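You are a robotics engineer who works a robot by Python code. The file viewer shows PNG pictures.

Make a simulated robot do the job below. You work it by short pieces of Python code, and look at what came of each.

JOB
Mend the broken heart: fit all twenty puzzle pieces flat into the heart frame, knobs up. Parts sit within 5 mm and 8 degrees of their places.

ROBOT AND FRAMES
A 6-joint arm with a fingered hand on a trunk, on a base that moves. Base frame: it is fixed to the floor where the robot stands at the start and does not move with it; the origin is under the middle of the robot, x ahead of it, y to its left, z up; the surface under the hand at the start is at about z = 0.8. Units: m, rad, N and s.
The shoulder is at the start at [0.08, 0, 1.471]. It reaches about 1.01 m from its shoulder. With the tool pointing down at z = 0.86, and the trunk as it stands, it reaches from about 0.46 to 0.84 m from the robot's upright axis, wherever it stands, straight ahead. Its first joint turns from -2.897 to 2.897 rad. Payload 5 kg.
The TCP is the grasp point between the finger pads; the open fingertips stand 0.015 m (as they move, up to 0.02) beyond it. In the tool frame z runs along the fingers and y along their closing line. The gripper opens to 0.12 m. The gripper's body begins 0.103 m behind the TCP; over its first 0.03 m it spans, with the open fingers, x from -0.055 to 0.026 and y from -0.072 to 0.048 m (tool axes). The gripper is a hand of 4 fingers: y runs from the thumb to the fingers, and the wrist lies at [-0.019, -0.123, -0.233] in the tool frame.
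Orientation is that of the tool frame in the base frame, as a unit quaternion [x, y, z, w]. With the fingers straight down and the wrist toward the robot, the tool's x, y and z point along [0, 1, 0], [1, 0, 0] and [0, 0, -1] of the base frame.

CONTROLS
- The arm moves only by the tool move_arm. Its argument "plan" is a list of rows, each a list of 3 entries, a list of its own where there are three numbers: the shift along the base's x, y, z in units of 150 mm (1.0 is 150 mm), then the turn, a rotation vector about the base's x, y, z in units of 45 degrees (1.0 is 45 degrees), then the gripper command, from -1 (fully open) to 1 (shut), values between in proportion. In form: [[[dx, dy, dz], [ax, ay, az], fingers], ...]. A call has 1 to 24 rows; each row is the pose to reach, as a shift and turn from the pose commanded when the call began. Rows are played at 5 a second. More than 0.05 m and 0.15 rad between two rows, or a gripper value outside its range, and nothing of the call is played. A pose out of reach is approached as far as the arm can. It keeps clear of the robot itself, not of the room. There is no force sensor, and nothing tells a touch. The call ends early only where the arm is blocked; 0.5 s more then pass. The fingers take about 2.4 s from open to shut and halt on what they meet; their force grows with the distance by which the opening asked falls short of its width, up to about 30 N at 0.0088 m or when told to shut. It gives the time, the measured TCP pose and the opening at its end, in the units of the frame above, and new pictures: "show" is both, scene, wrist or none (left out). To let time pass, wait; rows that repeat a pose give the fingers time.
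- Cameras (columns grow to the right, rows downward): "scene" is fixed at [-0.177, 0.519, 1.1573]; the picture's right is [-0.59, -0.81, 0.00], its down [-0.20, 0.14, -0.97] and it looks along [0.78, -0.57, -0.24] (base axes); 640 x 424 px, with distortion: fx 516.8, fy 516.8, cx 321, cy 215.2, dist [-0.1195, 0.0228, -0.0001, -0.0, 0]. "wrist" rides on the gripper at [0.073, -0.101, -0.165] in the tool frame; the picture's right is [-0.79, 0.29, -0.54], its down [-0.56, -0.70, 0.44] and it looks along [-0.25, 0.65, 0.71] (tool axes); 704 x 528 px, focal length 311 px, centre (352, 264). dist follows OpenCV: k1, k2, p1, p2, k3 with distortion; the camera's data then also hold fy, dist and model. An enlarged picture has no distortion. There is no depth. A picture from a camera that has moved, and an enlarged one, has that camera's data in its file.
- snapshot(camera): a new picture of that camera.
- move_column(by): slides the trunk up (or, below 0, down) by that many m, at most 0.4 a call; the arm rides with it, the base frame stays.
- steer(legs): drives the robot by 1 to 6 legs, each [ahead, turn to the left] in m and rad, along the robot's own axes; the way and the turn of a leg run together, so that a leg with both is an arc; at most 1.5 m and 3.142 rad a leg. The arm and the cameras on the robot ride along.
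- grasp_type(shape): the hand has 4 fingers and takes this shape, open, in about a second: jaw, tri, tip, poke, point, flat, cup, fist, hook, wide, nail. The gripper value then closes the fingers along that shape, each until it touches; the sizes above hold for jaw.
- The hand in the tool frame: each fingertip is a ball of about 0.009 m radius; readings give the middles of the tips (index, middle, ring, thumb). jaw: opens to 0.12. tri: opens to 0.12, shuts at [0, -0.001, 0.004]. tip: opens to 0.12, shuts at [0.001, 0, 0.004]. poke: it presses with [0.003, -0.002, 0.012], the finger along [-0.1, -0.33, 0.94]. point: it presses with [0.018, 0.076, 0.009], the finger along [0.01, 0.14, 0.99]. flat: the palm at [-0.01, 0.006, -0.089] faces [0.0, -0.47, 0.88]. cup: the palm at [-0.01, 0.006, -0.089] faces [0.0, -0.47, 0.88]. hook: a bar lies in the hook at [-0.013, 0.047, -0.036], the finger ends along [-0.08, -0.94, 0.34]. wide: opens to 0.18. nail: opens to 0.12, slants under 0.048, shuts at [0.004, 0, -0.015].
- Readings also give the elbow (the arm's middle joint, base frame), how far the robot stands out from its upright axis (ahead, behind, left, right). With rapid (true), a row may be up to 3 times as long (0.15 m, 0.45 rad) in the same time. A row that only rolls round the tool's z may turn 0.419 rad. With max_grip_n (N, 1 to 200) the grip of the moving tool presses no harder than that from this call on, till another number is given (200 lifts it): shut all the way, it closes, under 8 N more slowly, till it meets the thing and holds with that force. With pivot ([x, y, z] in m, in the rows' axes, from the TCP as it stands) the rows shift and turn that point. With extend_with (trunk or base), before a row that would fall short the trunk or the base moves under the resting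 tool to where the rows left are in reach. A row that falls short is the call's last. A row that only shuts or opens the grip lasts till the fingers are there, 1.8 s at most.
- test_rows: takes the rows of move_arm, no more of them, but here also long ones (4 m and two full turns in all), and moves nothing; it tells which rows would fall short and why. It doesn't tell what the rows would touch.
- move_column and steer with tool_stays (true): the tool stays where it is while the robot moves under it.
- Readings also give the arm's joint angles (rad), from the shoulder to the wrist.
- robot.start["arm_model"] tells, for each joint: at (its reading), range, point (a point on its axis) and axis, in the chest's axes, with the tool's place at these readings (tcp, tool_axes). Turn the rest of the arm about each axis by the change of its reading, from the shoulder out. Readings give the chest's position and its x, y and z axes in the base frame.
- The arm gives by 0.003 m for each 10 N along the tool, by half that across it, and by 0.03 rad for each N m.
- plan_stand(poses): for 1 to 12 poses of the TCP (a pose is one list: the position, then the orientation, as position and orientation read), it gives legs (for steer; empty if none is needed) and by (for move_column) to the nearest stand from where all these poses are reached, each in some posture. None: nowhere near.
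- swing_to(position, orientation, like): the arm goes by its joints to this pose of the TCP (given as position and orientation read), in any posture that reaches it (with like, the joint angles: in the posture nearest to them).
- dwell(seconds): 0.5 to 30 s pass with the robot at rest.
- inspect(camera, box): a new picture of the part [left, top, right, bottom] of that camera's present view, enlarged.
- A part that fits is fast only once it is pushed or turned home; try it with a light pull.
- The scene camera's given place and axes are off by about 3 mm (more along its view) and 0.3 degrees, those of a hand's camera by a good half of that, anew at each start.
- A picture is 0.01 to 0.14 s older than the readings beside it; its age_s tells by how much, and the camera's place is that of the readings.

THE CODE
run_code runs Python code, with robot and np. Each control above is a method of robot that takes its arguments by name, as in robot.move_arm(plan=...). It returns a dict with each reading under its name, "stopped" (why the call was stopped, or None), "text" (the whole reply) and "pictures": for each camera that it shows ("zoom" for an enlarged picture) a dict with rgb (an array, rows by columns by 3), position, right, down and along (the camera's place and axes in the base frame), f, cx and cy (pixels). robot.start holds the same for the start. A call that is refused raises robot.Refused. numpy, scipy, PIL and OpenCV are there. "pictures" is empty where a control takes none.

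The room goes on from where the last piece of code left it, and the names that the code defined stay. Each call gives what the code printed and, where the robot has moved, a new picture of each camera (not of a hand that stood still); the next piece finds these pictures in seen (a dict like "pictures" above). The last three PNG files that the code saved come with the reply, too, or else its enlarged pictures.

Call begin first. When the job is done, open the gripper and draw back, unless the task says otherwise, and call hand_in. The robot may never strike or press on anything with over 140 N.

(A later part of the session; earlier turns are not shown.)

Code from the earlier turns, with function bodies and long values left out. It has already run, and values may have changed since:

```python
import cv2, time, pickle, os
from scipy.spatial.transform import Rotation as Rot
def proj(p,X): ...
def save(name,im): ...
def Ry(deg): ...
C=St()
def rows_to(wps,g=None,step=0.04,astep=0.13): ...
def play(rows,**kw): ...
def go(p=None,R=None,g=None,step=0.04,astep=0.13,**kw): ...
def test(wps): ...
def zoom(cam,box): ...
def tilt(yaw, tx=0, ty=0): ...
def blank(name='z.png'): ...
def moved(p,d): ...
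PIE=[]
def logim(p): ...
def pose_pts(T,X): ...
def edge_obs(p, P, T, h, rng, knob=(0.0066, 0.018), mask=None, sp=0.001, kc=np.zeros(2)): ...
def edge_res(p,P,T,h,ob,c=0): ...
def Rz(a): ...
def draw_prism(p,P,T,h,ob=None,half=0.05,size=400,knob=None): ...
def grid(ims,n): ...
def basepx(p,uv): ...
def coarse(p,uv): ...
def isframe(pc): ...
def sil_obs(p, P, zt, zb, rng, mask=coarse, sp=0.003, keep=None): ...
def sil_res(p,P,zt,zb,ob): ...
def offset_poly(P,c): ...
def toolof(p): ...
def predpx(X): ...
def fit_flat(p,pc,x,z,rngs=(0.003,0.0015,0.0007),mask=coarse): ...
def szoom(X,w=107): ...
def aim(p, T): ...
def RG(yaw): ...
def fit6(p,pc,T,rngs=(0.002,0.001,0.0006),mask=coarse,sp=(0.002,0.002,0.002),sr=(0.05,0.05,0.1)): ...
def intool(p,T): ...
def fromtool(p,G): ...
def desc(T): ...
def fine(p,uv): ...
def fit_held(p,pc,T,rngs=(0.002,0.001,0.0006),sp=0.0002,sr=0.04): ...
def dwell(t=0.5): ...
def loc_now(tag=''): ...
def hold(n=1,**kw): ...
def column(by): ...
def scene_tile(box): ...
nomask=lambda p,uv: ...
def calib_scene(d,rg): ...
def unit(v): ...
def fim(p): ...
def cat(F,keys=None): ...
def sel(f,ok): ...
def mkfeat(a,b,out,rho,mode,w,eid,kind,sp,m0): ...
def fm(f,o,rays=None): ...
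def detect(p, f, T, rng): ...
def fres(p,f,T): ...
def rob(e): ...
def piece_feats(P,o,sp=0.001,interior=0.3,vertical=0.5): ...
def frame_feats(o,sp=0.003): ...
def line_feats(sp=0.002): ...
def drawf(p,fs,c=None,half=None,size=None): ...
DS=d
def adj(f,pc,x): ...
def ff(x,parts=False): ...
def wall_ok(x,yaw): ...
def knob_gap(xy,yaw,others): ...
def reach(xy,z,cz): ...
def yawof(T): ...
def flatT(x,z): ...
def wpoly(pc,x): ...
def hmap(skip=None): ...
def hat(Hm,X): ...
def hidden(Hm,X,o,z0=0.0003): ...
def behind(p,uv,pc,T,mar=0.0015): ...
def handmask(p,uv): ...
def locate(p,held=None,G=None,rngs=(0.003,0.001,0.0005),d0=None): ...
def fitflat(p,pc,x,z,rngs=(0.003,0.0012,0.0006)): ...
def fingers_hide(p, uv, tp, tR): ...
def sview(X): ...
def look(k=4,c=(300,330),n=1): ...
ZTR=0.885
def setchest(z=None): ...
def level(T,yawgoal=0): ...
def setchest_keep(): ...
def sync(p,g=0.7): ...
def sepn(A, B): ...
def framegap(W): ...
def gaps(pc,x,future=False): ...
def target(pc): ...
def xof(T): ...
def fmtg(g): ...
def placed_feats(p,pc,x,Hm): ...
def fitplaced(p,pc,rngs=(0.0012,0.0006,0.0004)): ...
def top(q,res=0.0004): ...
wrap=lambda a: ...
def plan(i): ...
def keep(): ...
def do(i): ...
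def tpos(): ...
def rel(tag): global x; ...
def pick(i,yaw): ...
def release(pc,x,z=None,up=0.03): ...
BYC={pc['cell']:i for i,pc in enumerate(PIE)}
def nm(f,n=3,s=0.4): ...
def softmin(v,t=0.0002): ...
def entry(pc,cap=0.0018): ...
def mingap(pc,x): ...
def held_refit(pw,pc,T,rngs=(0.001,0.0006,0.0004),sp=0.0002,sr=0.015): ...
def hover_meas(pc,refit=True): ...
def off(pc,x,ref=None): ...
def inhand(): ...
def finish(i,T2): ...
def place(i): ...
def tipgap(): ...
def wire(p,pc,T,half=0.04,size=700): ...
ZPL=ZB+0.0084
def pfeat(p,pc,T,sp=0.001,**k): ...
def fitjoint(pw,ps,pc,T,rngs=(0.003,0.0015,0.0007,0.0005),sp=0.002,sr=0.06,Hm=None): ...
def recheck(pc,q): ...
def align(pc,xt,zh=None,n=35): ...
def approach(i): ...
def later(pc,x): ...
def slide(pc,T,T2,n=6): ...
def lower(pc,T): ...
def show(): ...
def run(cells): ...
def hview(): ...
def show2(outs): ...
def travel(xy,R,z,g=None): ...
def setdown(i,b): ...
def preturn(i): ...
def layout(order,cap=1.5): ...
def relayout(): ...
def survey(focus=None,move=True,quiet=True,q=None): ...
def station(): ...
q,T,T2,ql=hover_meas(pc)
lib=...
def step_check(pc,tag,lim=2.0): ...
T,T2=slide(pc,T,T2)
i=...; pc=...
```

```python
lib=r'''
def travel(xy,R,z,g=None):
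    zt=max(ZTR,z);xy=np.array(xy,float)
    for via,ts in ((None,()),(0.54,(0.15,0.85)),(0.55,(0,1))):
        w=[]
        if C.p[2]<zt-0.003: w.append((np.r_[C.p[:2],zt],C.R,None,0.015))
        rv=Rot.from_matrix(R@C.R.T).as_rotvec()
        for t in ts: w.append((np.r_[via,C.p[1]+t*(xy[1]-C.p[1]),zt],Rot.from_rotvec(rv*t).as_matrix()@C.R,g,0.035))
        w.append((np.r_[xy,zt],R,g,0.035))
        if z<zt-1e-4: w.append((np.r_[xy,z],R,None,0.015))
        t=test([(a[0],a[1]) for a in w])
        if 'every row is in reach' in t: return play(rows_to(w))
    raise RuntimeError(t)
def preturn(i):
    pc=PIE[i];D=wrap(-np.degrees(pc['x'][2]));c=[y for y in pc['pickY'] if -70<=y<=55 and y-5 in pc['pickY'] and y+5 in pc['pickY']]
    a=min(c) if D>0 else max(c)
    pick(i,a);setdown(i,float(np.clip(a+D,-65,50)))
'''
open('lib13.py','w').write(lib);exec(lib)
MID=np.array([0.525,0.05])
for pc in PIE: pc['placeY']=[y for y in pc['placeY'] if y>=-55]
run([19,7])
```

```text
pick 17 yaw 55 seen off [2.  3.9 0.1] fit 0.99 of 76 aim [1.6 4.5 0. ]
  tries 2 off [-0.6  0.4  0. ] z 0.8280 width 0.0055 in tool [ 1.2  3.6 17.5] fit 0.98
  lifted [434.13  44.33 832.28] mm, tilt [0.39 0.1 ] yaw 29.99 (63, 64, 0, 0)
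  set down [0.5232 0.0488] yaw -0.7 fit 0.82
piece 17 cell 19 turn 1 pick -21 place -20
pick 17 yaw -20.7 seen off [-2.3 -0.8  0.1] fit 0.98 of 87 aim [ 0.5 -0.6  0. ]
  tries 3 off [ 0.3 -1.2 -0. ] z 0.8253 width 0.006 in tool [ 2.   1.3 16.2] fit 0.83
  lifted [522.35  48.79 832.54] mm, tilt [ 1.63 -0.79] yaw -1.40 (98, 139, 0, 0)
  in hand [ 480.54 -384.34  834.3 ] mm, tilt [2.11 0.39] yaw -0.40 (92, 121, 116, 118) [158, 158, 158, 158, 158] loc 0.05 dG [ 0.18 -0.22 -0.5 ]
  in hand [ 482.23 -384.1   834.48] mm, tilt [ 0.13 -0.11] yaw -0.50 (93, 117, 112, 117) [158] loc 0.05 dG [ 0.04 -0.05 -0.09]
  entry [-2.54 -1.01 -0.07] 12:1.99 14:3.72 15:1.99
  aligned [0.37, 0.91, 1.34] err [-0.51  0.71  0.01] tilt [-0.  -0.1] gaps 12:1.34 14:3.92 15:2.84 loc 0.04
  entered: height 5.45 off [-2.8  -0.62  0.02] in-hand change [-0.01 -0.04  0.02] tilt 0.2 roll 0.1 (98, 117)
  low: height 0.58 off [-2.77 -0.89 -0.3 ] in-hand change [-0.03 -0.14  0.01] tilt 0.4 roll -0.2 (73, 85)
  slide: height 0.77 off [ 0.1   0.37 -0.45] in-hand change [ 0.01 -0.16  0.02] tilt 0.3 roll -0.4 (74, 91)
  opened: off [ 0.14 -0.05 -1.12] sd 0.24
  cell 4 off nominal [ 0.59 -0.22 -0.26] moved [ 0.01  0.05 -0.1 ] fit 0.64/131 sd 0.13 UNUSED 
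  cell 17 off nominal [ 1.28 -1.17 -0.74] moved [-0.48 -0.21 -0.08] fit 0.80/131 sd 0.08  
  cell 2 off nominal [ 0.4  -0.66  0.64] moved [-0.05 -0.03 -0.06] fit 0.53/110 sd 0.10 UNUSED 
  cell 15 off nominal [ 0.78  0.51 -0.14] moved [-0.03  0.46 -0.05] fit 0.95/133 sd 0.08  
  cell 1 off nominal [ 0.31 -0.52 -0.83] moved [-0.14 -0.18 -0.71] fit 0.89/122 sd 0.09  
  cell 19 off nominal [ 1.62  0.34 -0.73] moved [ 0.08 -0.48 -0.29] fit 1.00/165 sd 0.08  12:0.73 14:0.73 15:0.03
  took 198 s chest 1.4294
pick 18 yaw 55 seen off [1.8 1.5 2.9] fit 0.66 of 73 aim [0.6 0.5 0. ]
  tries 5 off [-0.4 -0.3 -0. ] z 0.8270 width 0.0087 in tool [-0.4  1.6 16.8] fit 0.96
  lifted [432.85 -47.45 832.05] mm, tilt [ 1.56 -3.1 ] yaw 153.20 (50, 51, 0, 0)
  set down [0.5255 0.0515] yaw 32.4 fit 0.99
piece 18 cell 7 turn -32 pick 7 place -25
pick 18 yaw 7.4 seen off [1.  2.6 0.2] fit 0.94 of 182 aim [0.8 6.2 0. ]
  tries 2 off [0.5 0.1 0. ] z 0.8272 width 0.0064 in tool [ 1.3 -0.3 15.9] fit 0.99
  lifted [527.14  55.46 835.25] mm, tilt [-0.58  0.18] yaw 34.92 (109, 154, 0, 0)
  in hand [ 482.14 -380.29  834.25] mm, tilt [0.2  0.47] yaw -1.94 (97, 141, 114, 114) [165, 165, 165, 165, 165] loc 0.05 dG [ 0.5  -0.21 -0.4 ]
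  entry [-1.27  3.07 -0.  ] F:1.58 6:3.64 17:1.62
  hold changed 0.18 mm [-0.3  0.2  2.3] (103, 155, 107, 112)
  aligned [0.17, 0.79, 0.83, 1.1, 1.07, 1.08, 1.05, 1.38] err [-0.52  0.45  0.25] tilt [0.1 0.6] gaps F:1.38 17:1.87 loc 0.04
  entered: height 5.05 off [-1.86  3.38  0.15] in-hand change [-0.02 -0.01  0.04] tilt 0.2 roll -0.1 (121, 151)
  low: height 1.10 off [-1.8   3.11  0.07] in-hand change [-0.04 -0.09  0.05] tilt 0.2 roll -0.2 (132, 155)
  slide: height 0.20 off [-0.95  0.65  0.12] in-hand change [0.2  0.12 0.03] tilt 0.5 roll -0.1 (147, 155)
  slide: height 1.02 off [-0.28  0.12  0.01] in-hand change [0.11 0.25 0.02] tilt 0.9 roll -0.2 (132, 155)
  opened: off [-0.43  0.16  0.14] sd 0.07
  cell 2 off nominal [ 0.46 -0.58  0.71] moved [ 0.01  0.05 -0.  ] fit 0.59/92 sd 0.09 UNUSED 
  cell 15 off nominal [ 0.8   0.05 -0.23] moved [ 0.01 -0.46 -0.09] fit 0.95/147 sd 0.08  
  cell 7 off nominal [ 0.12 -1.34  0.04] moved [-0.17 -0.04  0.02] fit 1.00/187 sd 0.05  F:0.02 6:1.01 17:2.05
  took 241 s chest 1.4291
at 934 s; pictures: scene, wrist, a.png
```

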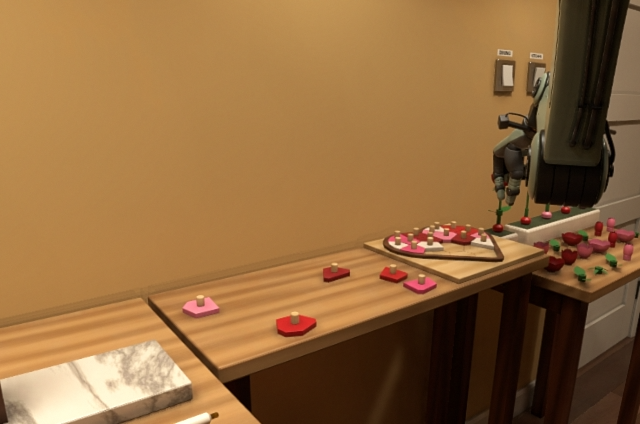

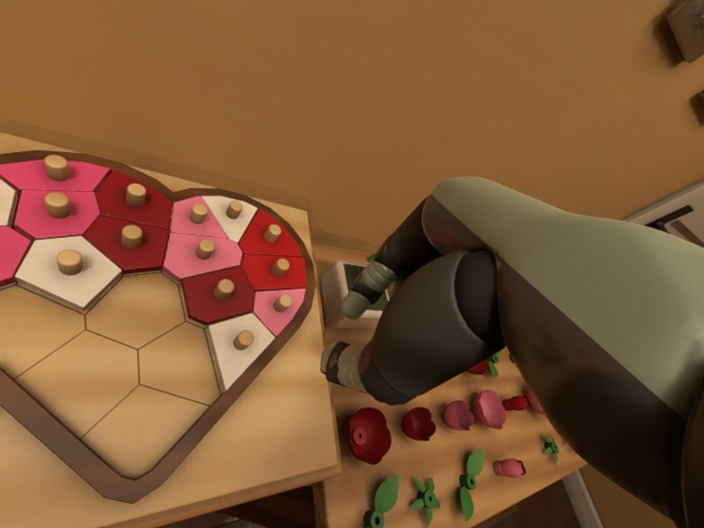

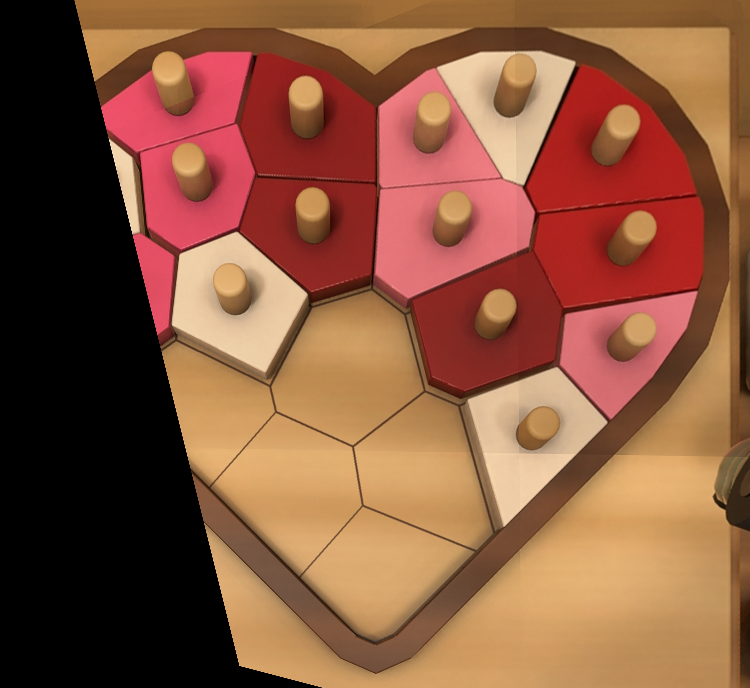

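```python
relayout();run([11]);relayout();run([18])
```

```text
[(11, [0.4, 1.1, -0.0], 1.9), (18, [1.4, 0.1, -0.0], 2.0), (10, [0.6, 1.4, -0.0], 2.1), (9, [-0.6, 0.2, -0.0], 1.7), (8, [0.0, 0.0, 0.0], 1.5)]
pick 19 yaw -70 seen off [-0.9 -0.3  0.1] fit 0.85 of 165 aim [-1.   0.1  0. ]
  tries 4 off [0.6 0.4 0. ] z 0.8273 width 0.0058 in tool [ 2.4 -1.4 15.4] fit 0.96
  lifted [ 427.21 -142.63  832.94] mm, tilt [1.78 0.08] yaw -144.88 (130, 145, 0, 0)
  set down [0.5237 0.0487] yaw -25.1 fit 0.85
piece 19 cell 11 turn 25 pick -50 place -25
pick 19 yaw -50.1 seen off [-0.5 -1.1 -0.1] fit 0.97 of 175 aim [ 1.2 -1.8  0. ]
  tries 2 off [-0.1 -0.9 -0. ] z 0.8270 width 0.0072 in tool [ 0.7  0.9 17. ] fit 0.98
  lifted [524.21  45.75 831.52] mm, tilt [0.96 0.28] yaw -22.72 (117, 147, 0, 0)
  in hand [ 462.7  -358.52  832.83] mm, tilt [1.36 0.58] yaw -0.03 (114, 152, 101, 128) [171, 171, 171, 171, 171] loc 0.06 dG [ 0.48 -0.55 -1.13]
  in hand [ 462.68 -358.44  833.95] mm, tilt [-0.07  0.16] yaw -0.04 (113, 152, 97, 129) [171] loc 0.06 dG [ 0.02 -0.01 -0.02]
  entry [-0.75 -2.41  0.01] F:1.61 12:2.31 19:1.63
  aligned [0.1, 1.35] err [ 0.49  0.76 -0.15] tilt [-0.1  0.1] gaps F:1.35 12:1.40 19:1.58 loc 0.06
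  entered: height 4.95 off [-0.13 -1.73 -0.1 ] in-hand change [0.03 0.06 0.03] tilt 0.6 roll 0.0 (152, 152)
  low: height 0.68 off [-0.34 -1.81 -0.3 ] in-hand change [ 0.07 -0.09  0.04] tilt 0.2 roll -0.2 (95, 96)
  slide: height 1.52 off [-0.1   0.06 -0.77] in-hand change [-0.07 -0.32  0.04] tilt 0.8 roll -0.6 (96, 96)
  opened: off [-0.06 -0.28 -1.14] sd 0.19
  cell 15 off nominal [ 0.82  0.51 -0.22] moved [0.02 0.46 0.01] fit 0.97/129 sd 0.09  
  cell 11 off nominal [ 0.27  1.06 -0.82] moved [-0.05 -0.07 -0.04] fit 1.00/145 sd 0.07  F:-0.03 12:0.13 19:2.52
  took 202 s chest 1.4252
[(18, [1.5, 0.2, 0.0], 2.1), (10, [0.5, 1.4, 0.0], 2.1), (9, [-0.6, 0.2, -0.0], 1.6), (8, [0.0, 0.0, 0.0], 1.6)]
pick 16 yaw 55 seen off [ 0.1  1.1 -0.1] fit 0.76 of 189 aim [-0.5 -0.3  0. ]
  tries 2 off [ 0.7 -0.3 -0. ] z 0.8275 width 0.0032 in tool [ 2.2 -0.5 16.4] fit 0.63
  lifted [427.62 131.31 832.99] mm, tilt [-2.06 -1.31] yaw 139.27 (141, 164, 0, 0)
  set down [0.5244 0.0513] yaw 19.8 fit 0.93
piece 16 cell 18 turn -20 pick -5 place -25
pick 16 yaw -5.2 seen off [-0.2 -0.  -0.1] fit 0.79 of 191 aim [-0.   1.4  0. ]
  tries 2 off [-0.1  0.1  0. ] z 0.8279 width 0.0072 in tool [ 1.2 -0.3 15.7] fit 0.87
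  lifted [522.39  50.7  834.27] mm, tilt [1.52 0.27] yaw 20.64 (132, 157, 0, 0)
  in hand [ 458.25 -361.13  835.78] mm, tilt [0.57 0.22] yaw 1.47 (151, 169, 103, 129) [176, 176, 176, 176, 176] loc 0.07 dG [-0.27  0.41  0.64]
  entry [-1.88 -0.4  -0.06] 17:2.10 15:2.24 16:2.08 19:2.29 11:2.03
  aligned [1.28] err [ 0.79 -0.28  0.03] tilt [ 0.1 -0.1] gaps 17:1.62 15:1.55 16:1.28 19:2.15 11:2.48 loc 0.03
  entered: height 5.18 off [-0.46 -0.52 -3.14] in-hand change [ 0.58  0.4  -0.02] tilt 0.6 roll -3.1 (149, 174)
  low: height 0.28 off [-0.65 -0.93 -3.44] in-hand change [-0.13 -0.17 -0.02] tilt 0.9 roll -0.3 (103, 129)
  slide: height 1.15 off [0.19 0.66 0.36] in-hand change [-0.41 -0.11 -0.01] tilt 1.2 roll 1.0 (115, 115)
  opened: off [-0.1   0.16  0.93] sd 0.15
  cell 17 off nominal [ 1.32 -0.94 -0.79] moved [-0.07  0.21 -0.04] fit 0.65/100 sd 0.08 UNUSED 
  cell 2 off nominal [ 0.45 -0.64  0.71] moved [ 0.   -0.01  0.  ] fit 0.55/114 sd 0.10 UNUSED 
  cell 16 off nominal [ 1.29 -0.15  0.39] moved [ 0.03 -0.03 -0.03] fit 0.63/116 sd 0.09 UNUSED 
  cell 1 off nominal [ 0.53 -0.13 -0.09] moved [0.26 0.43 0.7 ] fit 0.98/102 sd 0.11  
  cell 18 off nominal [1.51 0.75 0.7 ] moved [-0.18 -0.08  0.33] fit 0.92/127 sd 0.10  17:2.36 15:0.14 16:1.23 19:0.34 11:1.51
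  took 183 s chest 1.422
at 1046 s; pictures: scene, wrist, a.png
```

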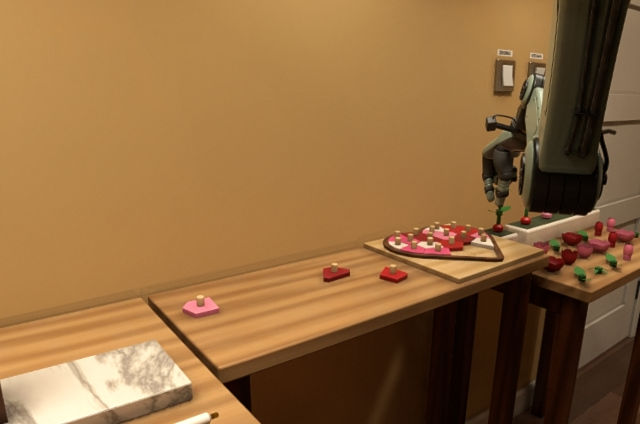

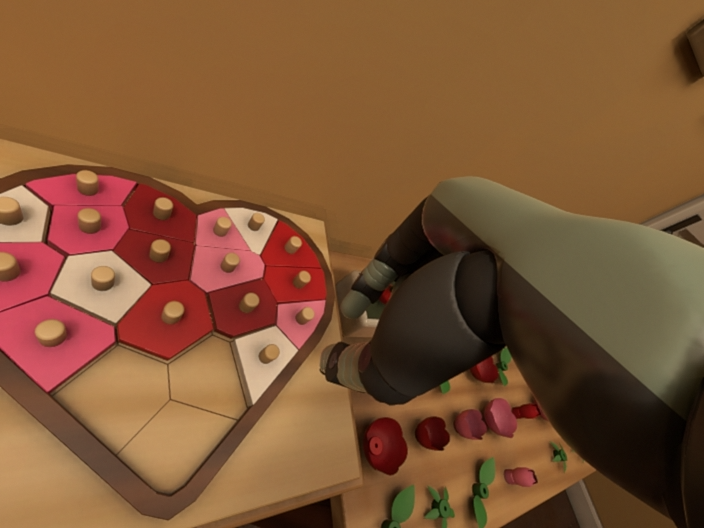

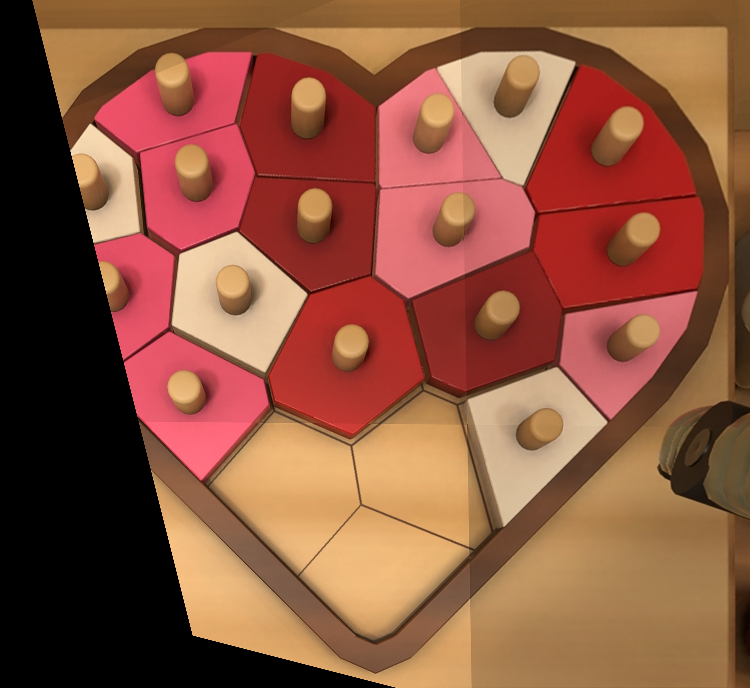

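```python
src=open('lib11.py').read().replace("np.array([0.435,-0.455])","pc['goal']").replace("0.850","0.852");exec(src)
src=open('lib7.py').read();j0=src.index('def inhand');j1=src.index('def approach');exec(src[j0:j1].replace("rngs=(0.002,0.001,0.0006,0.0005))","rngs=(0.002,0.001,0.0006,0.0005),Hm=hmap(pc))"))
relayout();run([10]);relayout()
```

```text
[(10, [0.5, 1.3, -0.0], 1.9), (9, [-0.6, 0.2, -0.0], 1.6), (8, [0.0, 0.0, 0.0], 1.6)]
pick 5 yaw 55 seen off [-0.3 -0.1  0.2] fit 0.88 of 188 aim [-0.4  1.5  0. ]
  tries 2 off [ 0.7 -0.9 -0. ] z 0.8266 width 0.0079 in tool [ 2.4  1.2 15.8] fit 0.94
  lifted [569.83 226.4  833.61] mm, tilt [-0.78 -1.45] yaw 130.89 (128, 154, 0, 0)
  set down [0.524  0.0527] yaw 10.9 fit 0.99
piece 5 cell 10 turn -11 pick -14 place -25
pick 5 yaw -14.1 seen off [ 0.4  0.3 -0.3] fit 1.00 of 142 aim [0.5 2.  0. ]
  tries 1 off [-0.5  0.1  0. ] z 0.8280 width 0.0044 in tool [ 1.5 -0.6 15.9] fit 0.94
  lifted [523.56  51.77 830.17] mm, tilt [0.9  0.77] yaw 13.60 (89, 126, 0, 0)
  in hand [ 459.6  -358.19  835.86] mm, tilt [3.1  0.26] yaw -1.62 (93, 112, 144, 155) [159, 159, 159, 159, 131] loc 0.07 dG [ 0.43 -0.57 -0.65]
  in hand [ 460.26 -357.91  835.8 ] mm, tilt [-0.02 -0.19] yaw -0.09 (94, 112, 136, 153) [149] loc 0.07 dG [0.02 0.03 0.07]
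  entry [-0.86 -2.7   0.  ] F:1.58 18:1.60 11:2.89
  aligned [1.31, 0.47, 0.79, 0.84, 1.26] err [-0.06 -0.84 -0.17] tilt [-0.1 -0. ] gaps F:2.05 18:1.26 11:3.60 loc 0.05
  entered: height 4.67 off [-0.5  -3.25 -0.04] in-hand change [-0.04 -0.06  0.03] tilt 0.3 roll 0.1 (127, 127)
  low: height 0.77 off [-0.44 -3.25  0.13] in-hand change [ 0.06 -0.07  0.02] tilt 0.2 roll 0.3 (77, 77)
  slide: height 0.65 off [ 0.52 -0.21  0.14] in-hand change [ 0.05 -0.08  0.03] tilt 0.2 roll 0.3 (77, 77)
  opened: off [ 0.7  -0.76  0.13] sd 0.42
  cell 10 off nominal [ 0.74  0.46 -0.32] moved [-0.25 -0.66 -0.46] fit 1.00/108 sd 0.09  F:0.95 18:1.18 11:0.87
  cell 2 off nominal [ 0.42 -0.64  0.64] moved [-0.03 -0.01 -0.07] fit 0.53/110 sd 0.11 UNUSED 
  took 244 s chest 1.4269
[(9, [-0.6, 0.2, -0.0], 1.3), (8, [0.0, 0.0, 0.0], 1.5)]
at 1109 s; pictures: scene, wrist, a.png
```

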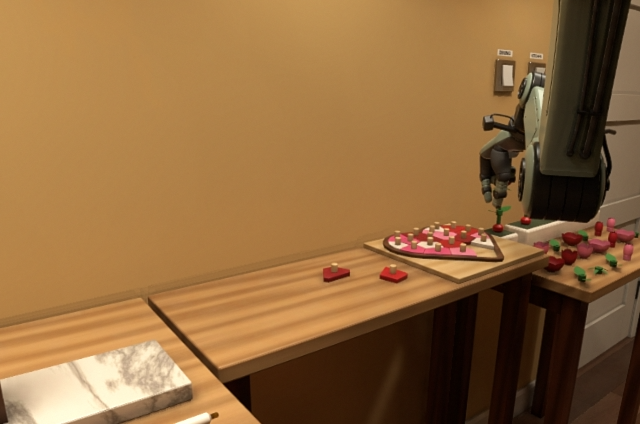

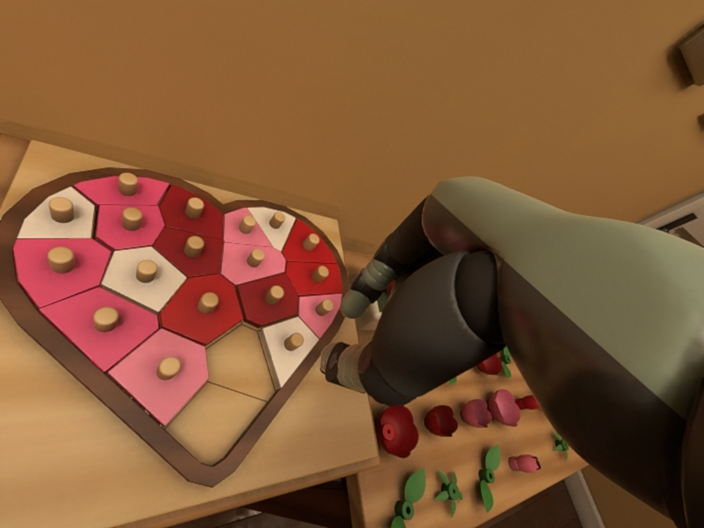

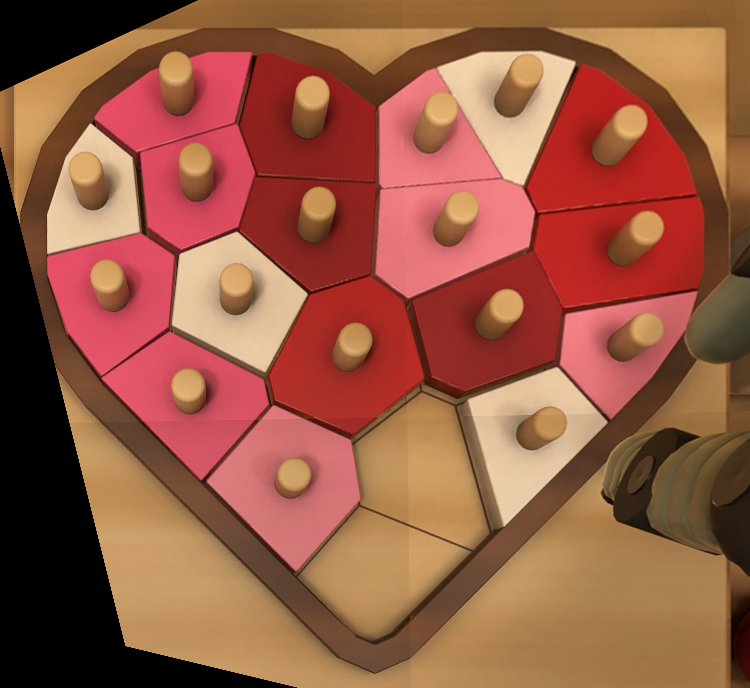

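```python
e1=layout([9,8])[1];e2=layout([8,9])[1];print(e1,e2)
REST=[9,8] if min(e1)>=min(e2) else [8,9]
relayout();run(REST[:1]);relayout()
```

```text
[1.3, 1.5] [1.5, np.float64(1.3)]
[(9, [-0.6, 0.2, -0.0], 1.3), (8, [0.0, 0.0, 0.0], 1.5)]
piece 13 cell 9 turn -56 pick 31 place -25
pick 13 yaw 31.2 seen off [0.1 1.8 0.2] fit 0.97 of 108 aim [-1.4  0.8  0. ]
  tries 2 off [0.1 0.  0. ] z 0.8265 width 0.0088 in tool [ 1.1  1.  17. ] fit 0.99
  lifted [ 499.2  -137.61  833.61] mm, tilt [0.14 0.17] yaw 57.75 (125, 132, 0, 0)
  in hand [ 447.25 -363.18  836.22] mm, tilt [ 0.93 -0.21] yaw -0.28 (131, 133, 95, 106) [157, 157, 157, 157, 154] loc 0.10 dG [ 0.35 -0.55 -1.08]
  in hand [ 448.08 -363.43  835.97] mm, tilt [-0.11  0.02] yaw 0.23 (131, 133, 89, 107) [159] loc 0.10 dG [-0.02  0.08  0.16]
  entry [ 1.18 -0.17 -0.  ] F:1.30 10:1.32
  aligned [0.56, 0.76, 0.68, 0.61, 0.38, 1.04, 1.04, 0.54, 0.57, 1.12] err [ 0.57 -0.66 -0.2 ] tilt [-0.1 -0. ] gaps F:1.12 10:1.49 loc 0.10
  entered: height 5.22 off [ 1.79 -1.12 -0.29] in-hand change [ 0.   -0.04 -0.01] tilt 0.3 roll -0.1 (133, 133)
  low: height 1.05 off [ 1.9  -1.13 -0.16] in-hand change [-0.    0.04 -0.  ] tilt 0.1 roll 0.0 (60, 60)
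  slide: height -0.00 off [ 0.29 -0.06 -0.04] in-hand change [ 0.06 -0.01  0.  ] tilt 0.3 roll 0.2 (60, 60)
  opened: off [ 0.41  0.33 -0.12] sd 0.47
  cell 2 off nominal [ 0.46 -0.59  0.74] moved [0.02 0.04 0.03] fit 0.58/90 sd 0.10 UNUSED 
  cell 15 off nominal [ 0.95  0.3  -0.22] moved [-0.06 -0.5  -0.02] fit 0.92/116 sd 0.09  
  cell 16 off nominal [ 1.29 -0.13  0.41] moved [-0.    0.06  0.02] fit 0.62/116 sd 0.10 UNUSED 
  cell 9 off nominal [-0.74 -0.45 -0.22] moved [-0.42 -0.55 -0.18] fit 0.95/112 sd 0.06  F:-0.07 10:2.55
  took 212 s chest 1.4272
[(8, [0.0, 0.0, 0.0], 1.5)]
at 1153 s; pictures: scene, wrist, a.png
```

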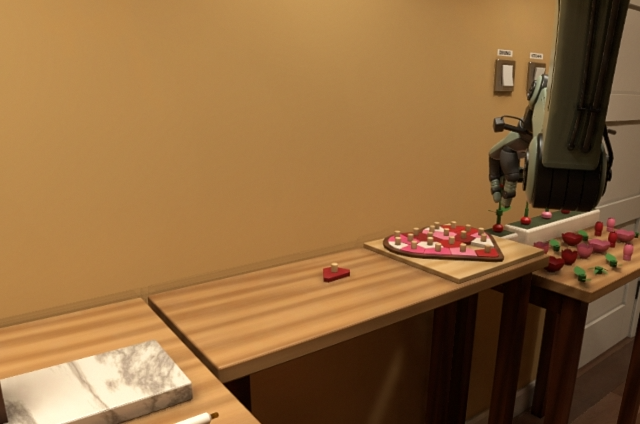

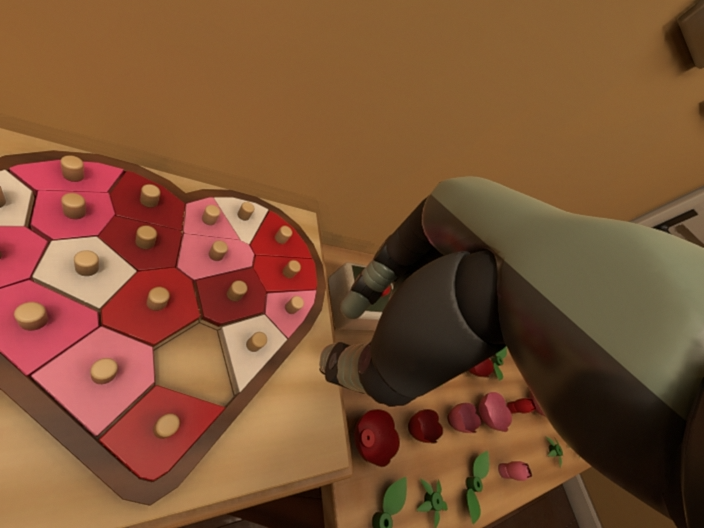

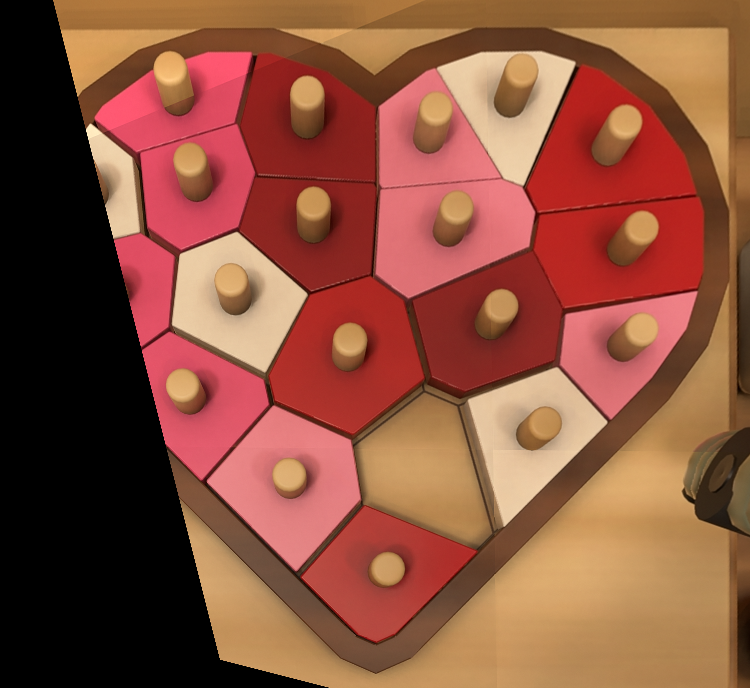

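```python
pc=PIE[BYC[8]];pc['xp']=entry(pc);print(off(pc,pc['xp'],np.r_[pc['goal'],0]),fmtg(gaps(pc,pc['xp'])))
run([8])
```

```text
[ 0.97 -0.12 -0.13] F:1.50 17:1.59 10:1.50 9:2.38 18:1.74 7:1.79
pick 8 yaw -70 seen off [-1.7  0.1 -0. ] fit 0.67 of 175 aim [-0.3 -2.   0. ]
  tries 2 off [-0.2  0.5  0. ] z 0.8272 width 0.0044 in tool [ 0.5 -1.3 17.3] fit 0.85
  lifted [569.26 -51.51 832.33] mm, tilt [0.63 0.16] yaw -100.57 (107, 128, 0, 0)
  set down [0.528  0.0504] yaw 0.3 fit 0.93
piece 8 cell 8 turn -0 pick -25 place -25
pick 8 yaw -24.7 seen off [-1.3 -1.3  0. ] fit 0.80 of 186 aim [ 0.  -2.1  0. ]
  tries 1 off [0.6 1.3 0. ] z 0.8270 width 0.009 in tool [ 2.1  1.1 15.9] fit 0.94
  lifted [526.91  47.64 834.09] mm, tilt [-2.3   0.65] yaw 2.21 (114, 147, 0, 0)
  in hand [ 488.29 -379.3   836.99] mm, tilt [-2.59  1.93] yaw 0.73 (106, 140, 74, 100) [133, 133, 132, 133, 138] loc 0.12 dG [ 0.34  0.   -0.81]
  in hand [ 487.05 -380.21  836.71] mm, tilt [ 2.37 -0.29] yaw -1.44 (118, 141, 82, 119) [158] loc 0.11 dG [-0.38  0.28 -0.04]
  in hand [ 488.48 -380.43  836.69] mm, tilt [0.49 0.12] yaw -0.13 (110, 137, 90, 110) [153] loc 0.12 dG [ 0.04  0.02 -0.01]
  entry [ 0.01  0.01 -0.08] F:1.51 17:1.59 10:1.52 9:2.41 18:1.70 7:1.76
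  hold changed 1.07 mm [0.4 0.8 0.2] (121, 149, 82, 113)
  aligned [1.12, 1.12, 0.63, 1.1, 1.1, 0.94, 0.98, 0.91, 0.88, 1.12, 1.14, 0.96, 1.06, 0.59, 1.14] err [-0.22 -0.31  0.25] tilt [ 1.4 -0.3] gaps F:1.14 17:1.66 10:1.72 9:2.24 18:2.14 7:1.62 loc 0.12
  entered: height 5.19 off [ 0.04 -0.59  0.37] in-hand change [-0.01  0.02  0.01] tilt 0.6 roll 0.2 (130, 137)
  low: height 0.81 off [-0.08 -1.36  0.7 ] in-hand change [-0.06 -0.48  0.02] tilt 1.1 roll 0.6 (63, 71)
  slide: height -0.09 off [ 0.26 -0.3  -0.26] in-hand change [ 0.36 -0.77  0.02] tilt 1.7 roll -0.4 (77, 80)
  opened: off [-0.06 -0.08  0.74] sd 0.15
  cell 8 off nominal [0.07 0.8  0.57] moved [-1.16  1.21  0.96] fit 1.00/77 sd 0.07  F:1.44 17:2.74 10:0.41 9:0.99 18:2.08 7:2.70
  cell 2 off nominal [ 0.45 -0.58  0.7 ] moved [ 0.01  0.05 -0.01] fit 0.58/91 sd 0.10 UNUSED 
  cell 16 off nominal [ 1.28 -0.12  0.39] moved [-0.01  0.07 -0.  ] fit 0.62/116 sd 0.10 UNUSED 
  cell 9 off nominal [-1.27 -0.08 -0.07] moved [-0.53  0.37  0.15] fit 0.95/116 sd 0.06  
  took 270 s chest 1.4271
at 1229 s; pictures: scene, wrist, a.png
```

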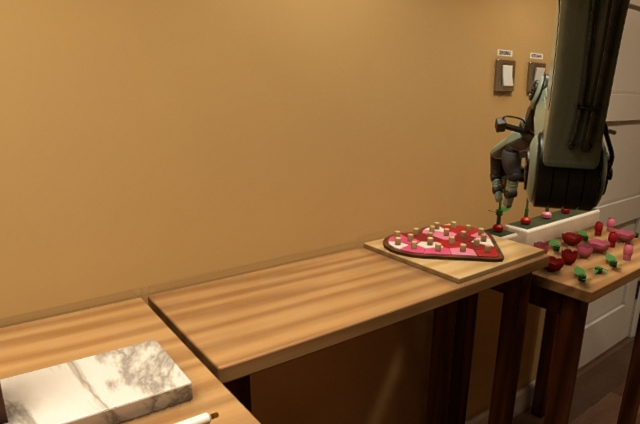

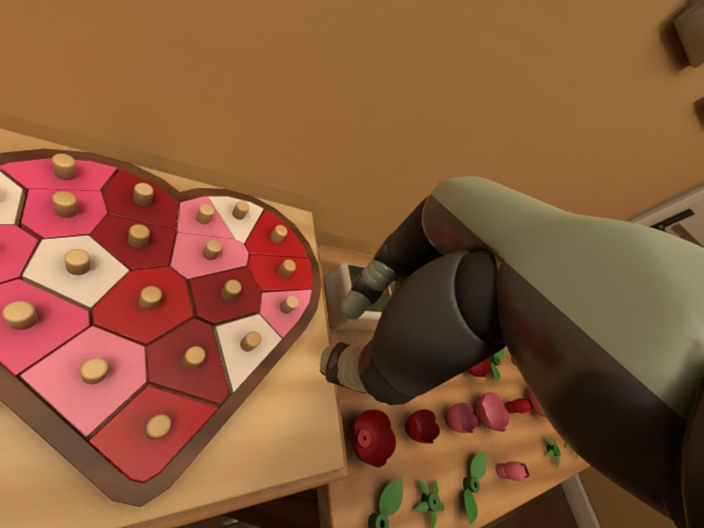

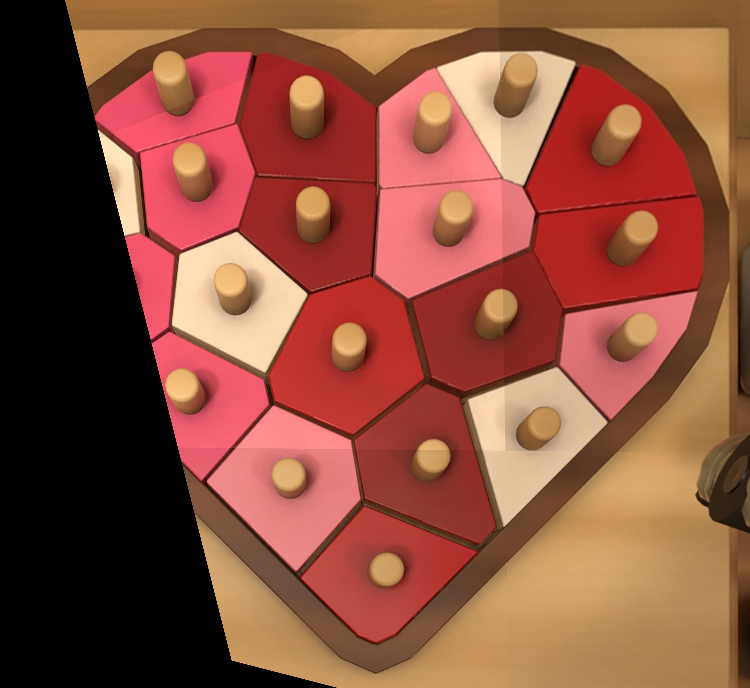

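```python
travel([0.50,-0.42],tilt(-15,15,0),1.0);dwell(1.5)
q=survey(move=False,quiet=True)
O=np.array([off(pc,pc['x'],np.r_[pc['goal'],0]) for pc in PIE])
print([(pc['cell'],round(float(np.hypot(*o[:2])),1),round(float(o[2]),1)) for pc,o in zip(PIE,O)])
print('max mm',np.hypot(O[:,0],O[:,1]).max(),'max deg',abs(O[:,2]).max(),'frame loc',q['q'],(q['d'][:3]*1000).round(1))
a=scene_tile([375,208,482,279]);b=scene_tile([420,208,527,279])
ims=[]
for p in (a,b):
    p=moved(p,DS);im=cv2.resize(p['rgb'],None,fx=2,fy=2,interpolation=cv2.INTER_CUBIC)
    for pc in PIE:
        u=(proj(p,np.r_[pc['x'][:2],ZPL+0.016])+0.5)*2-0.5;cv2.circle(im,(int(u[0]),int(u[1])),2,(0,90,255),-1)
    ims.append(im[160:680])
save('a.png',np.vstack(ims));save('b.png',top(q,0.0003))
```

```text
cell 2 off nominal [ 0.31 -0.52  0.61] moved [-0.14  0.1  -0.1 ] fit 0.61/98 sd 0.08 UNUSED 
  cell 16 off nominal [ 1.05 -0.03  0.43] moved [-0.24  0.16  0.04] fit 0.53/116 sd 0.08 UNUSED 
  cell 18 off nominal [1.18 0.57 1.31] moved [-0.37 -0.31  0.76] fit 0.80/91 sd 0.13  
  cell 11 off nominal [ 0.1   1.14 -1.17] moved [-0.13 -0.29 -0.46] fit 0.92/106 sd 0.07  
[(3, 0.8, 0.5), (0, 0.9, -0.1), (4, 0.8, -0.3), (6, 1.1, 0.6), (17, 1.3, -0.8), (10, 0.8, -0.2), (12, 0.5, 0.9), (14, 2.0, 0.0), (8, 0.7, 0.5), (5, 1.0, -0.4), (2, 0.8, 0.7), (15, 0.9, -0.1), (16, 1.3, 0.4), (9, 1.3, -0.2), (1, 0.6, 0.0), (13, 0.8, -0.1), (18, 1.3, 1.3), (19, 1.6, -0.7), (7, 1.4, 0.0), (11, 1.1, -1.2)]
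max mm 2.028718807523606 max deg 1.31 frame loc (303, 312, 0.24660897407560192) [-0.3  0.3  0.8]
at 1233 s; pictures: scene, wrist, a.png, b.png
```

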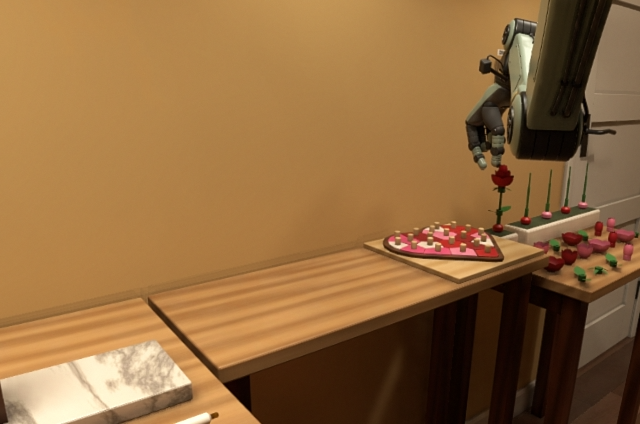

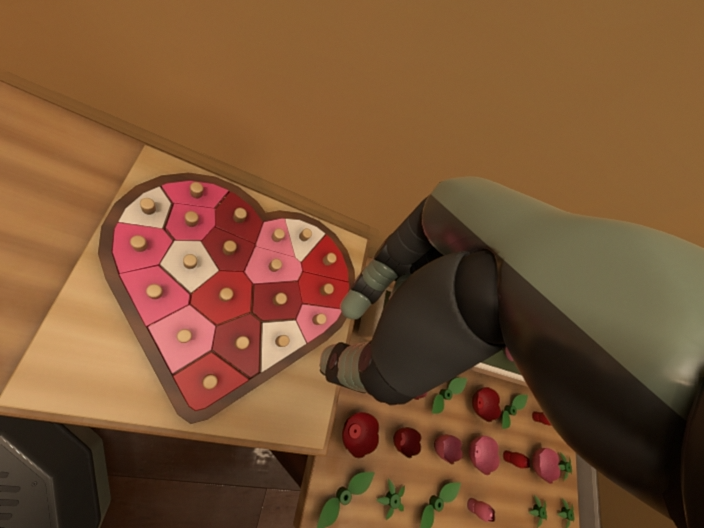

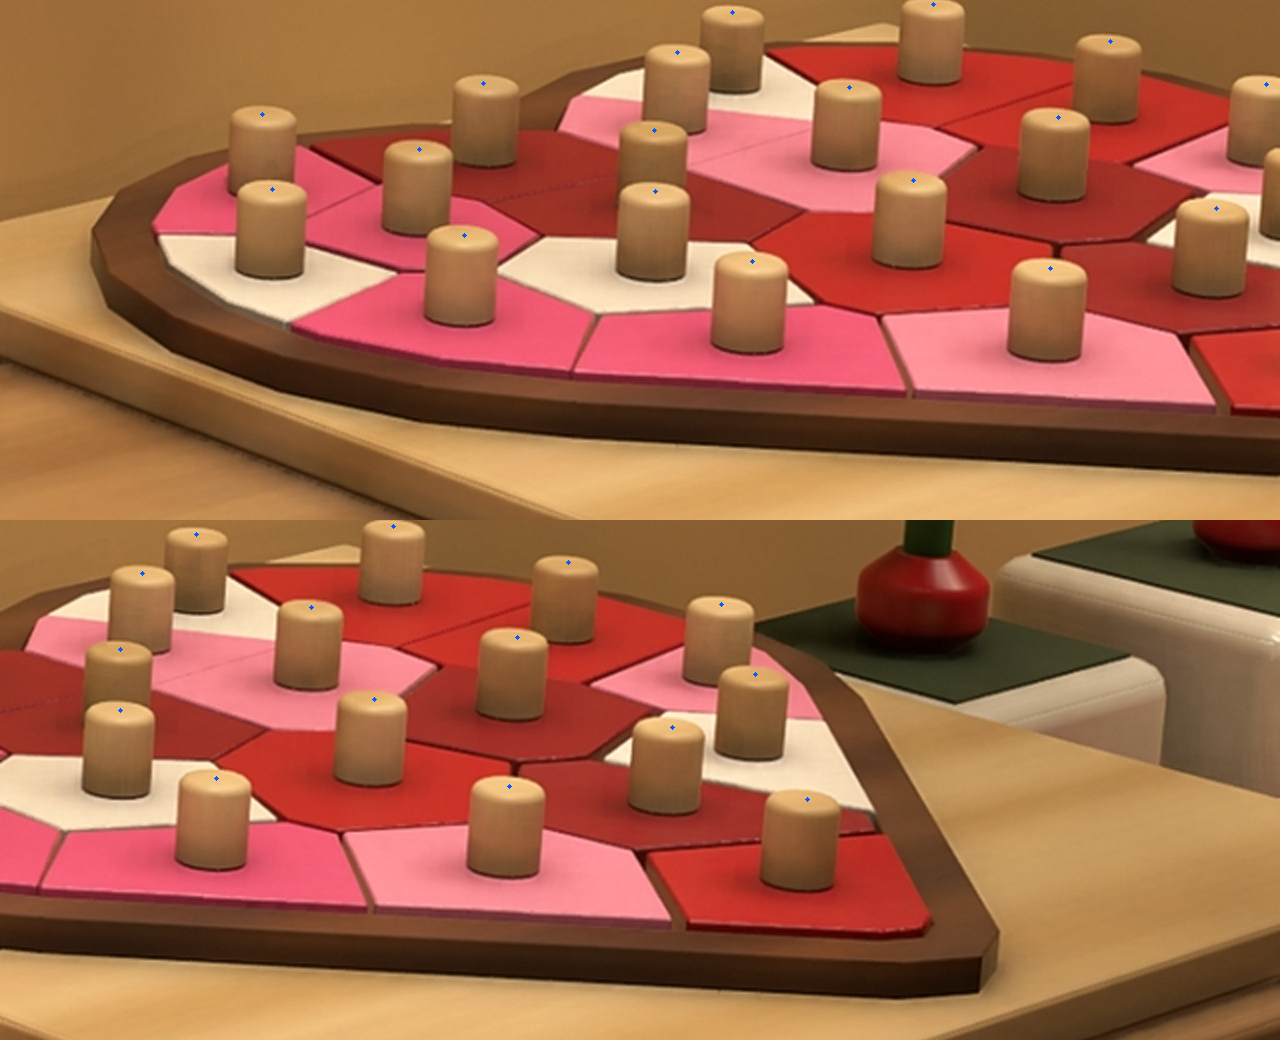

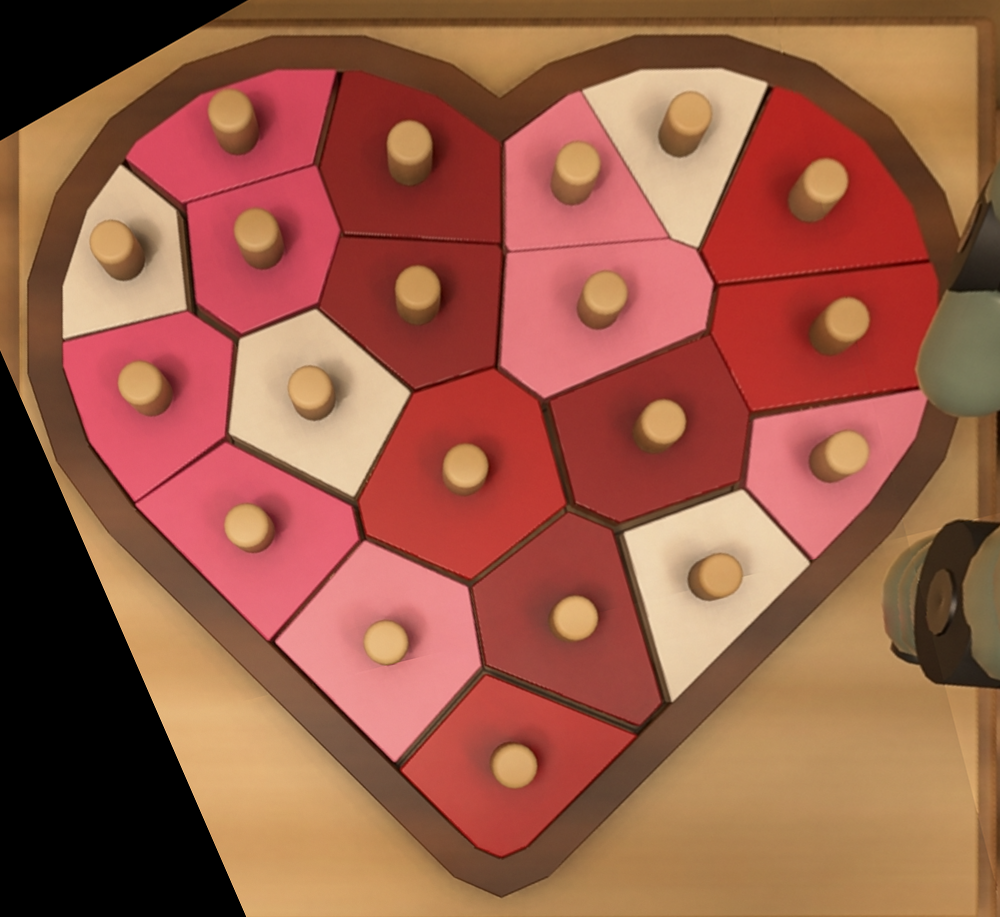

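```python
go([0.51,-0.28,1.05],Ry(0));setchest(1.47);go(g=-1);r=dwell(2);print(r['position'],r['width'])
a=zoom('scene',[350,150,640,300])['rgb'];save('a.png',a)
```

```text
[0.5116, -0.2807, 1.0929] 0.1199
at 1240 s; pictures: scene, wrist, a.png
```

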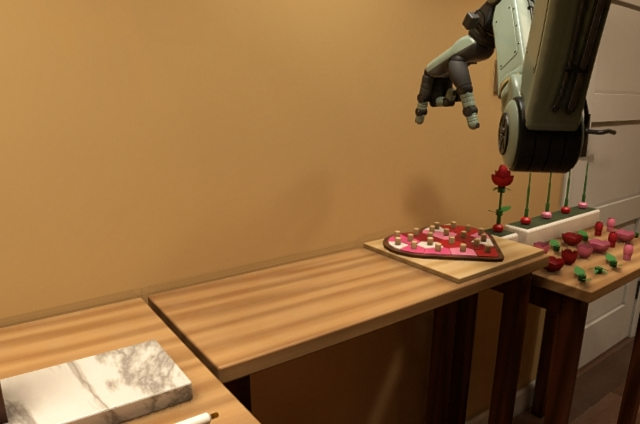

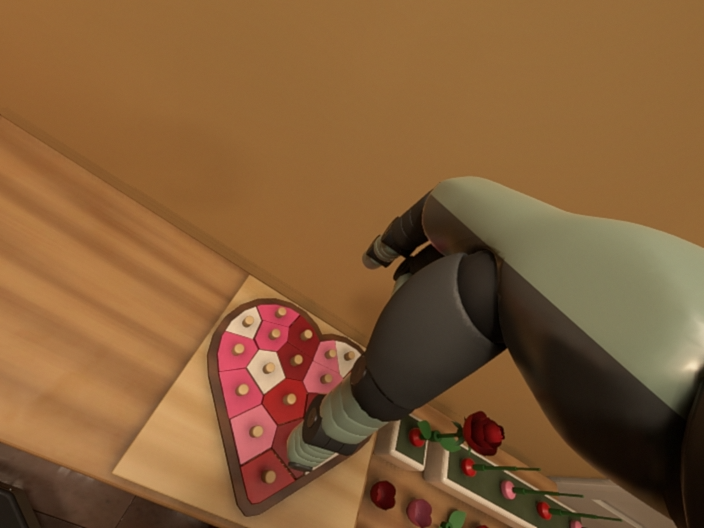

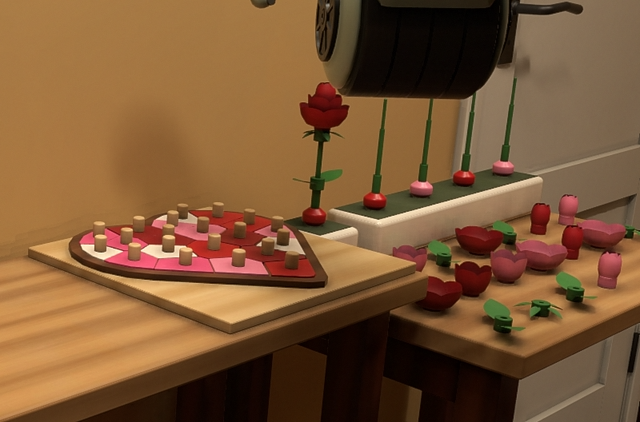

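Request:
hand_in()

```text
Handed in.
```

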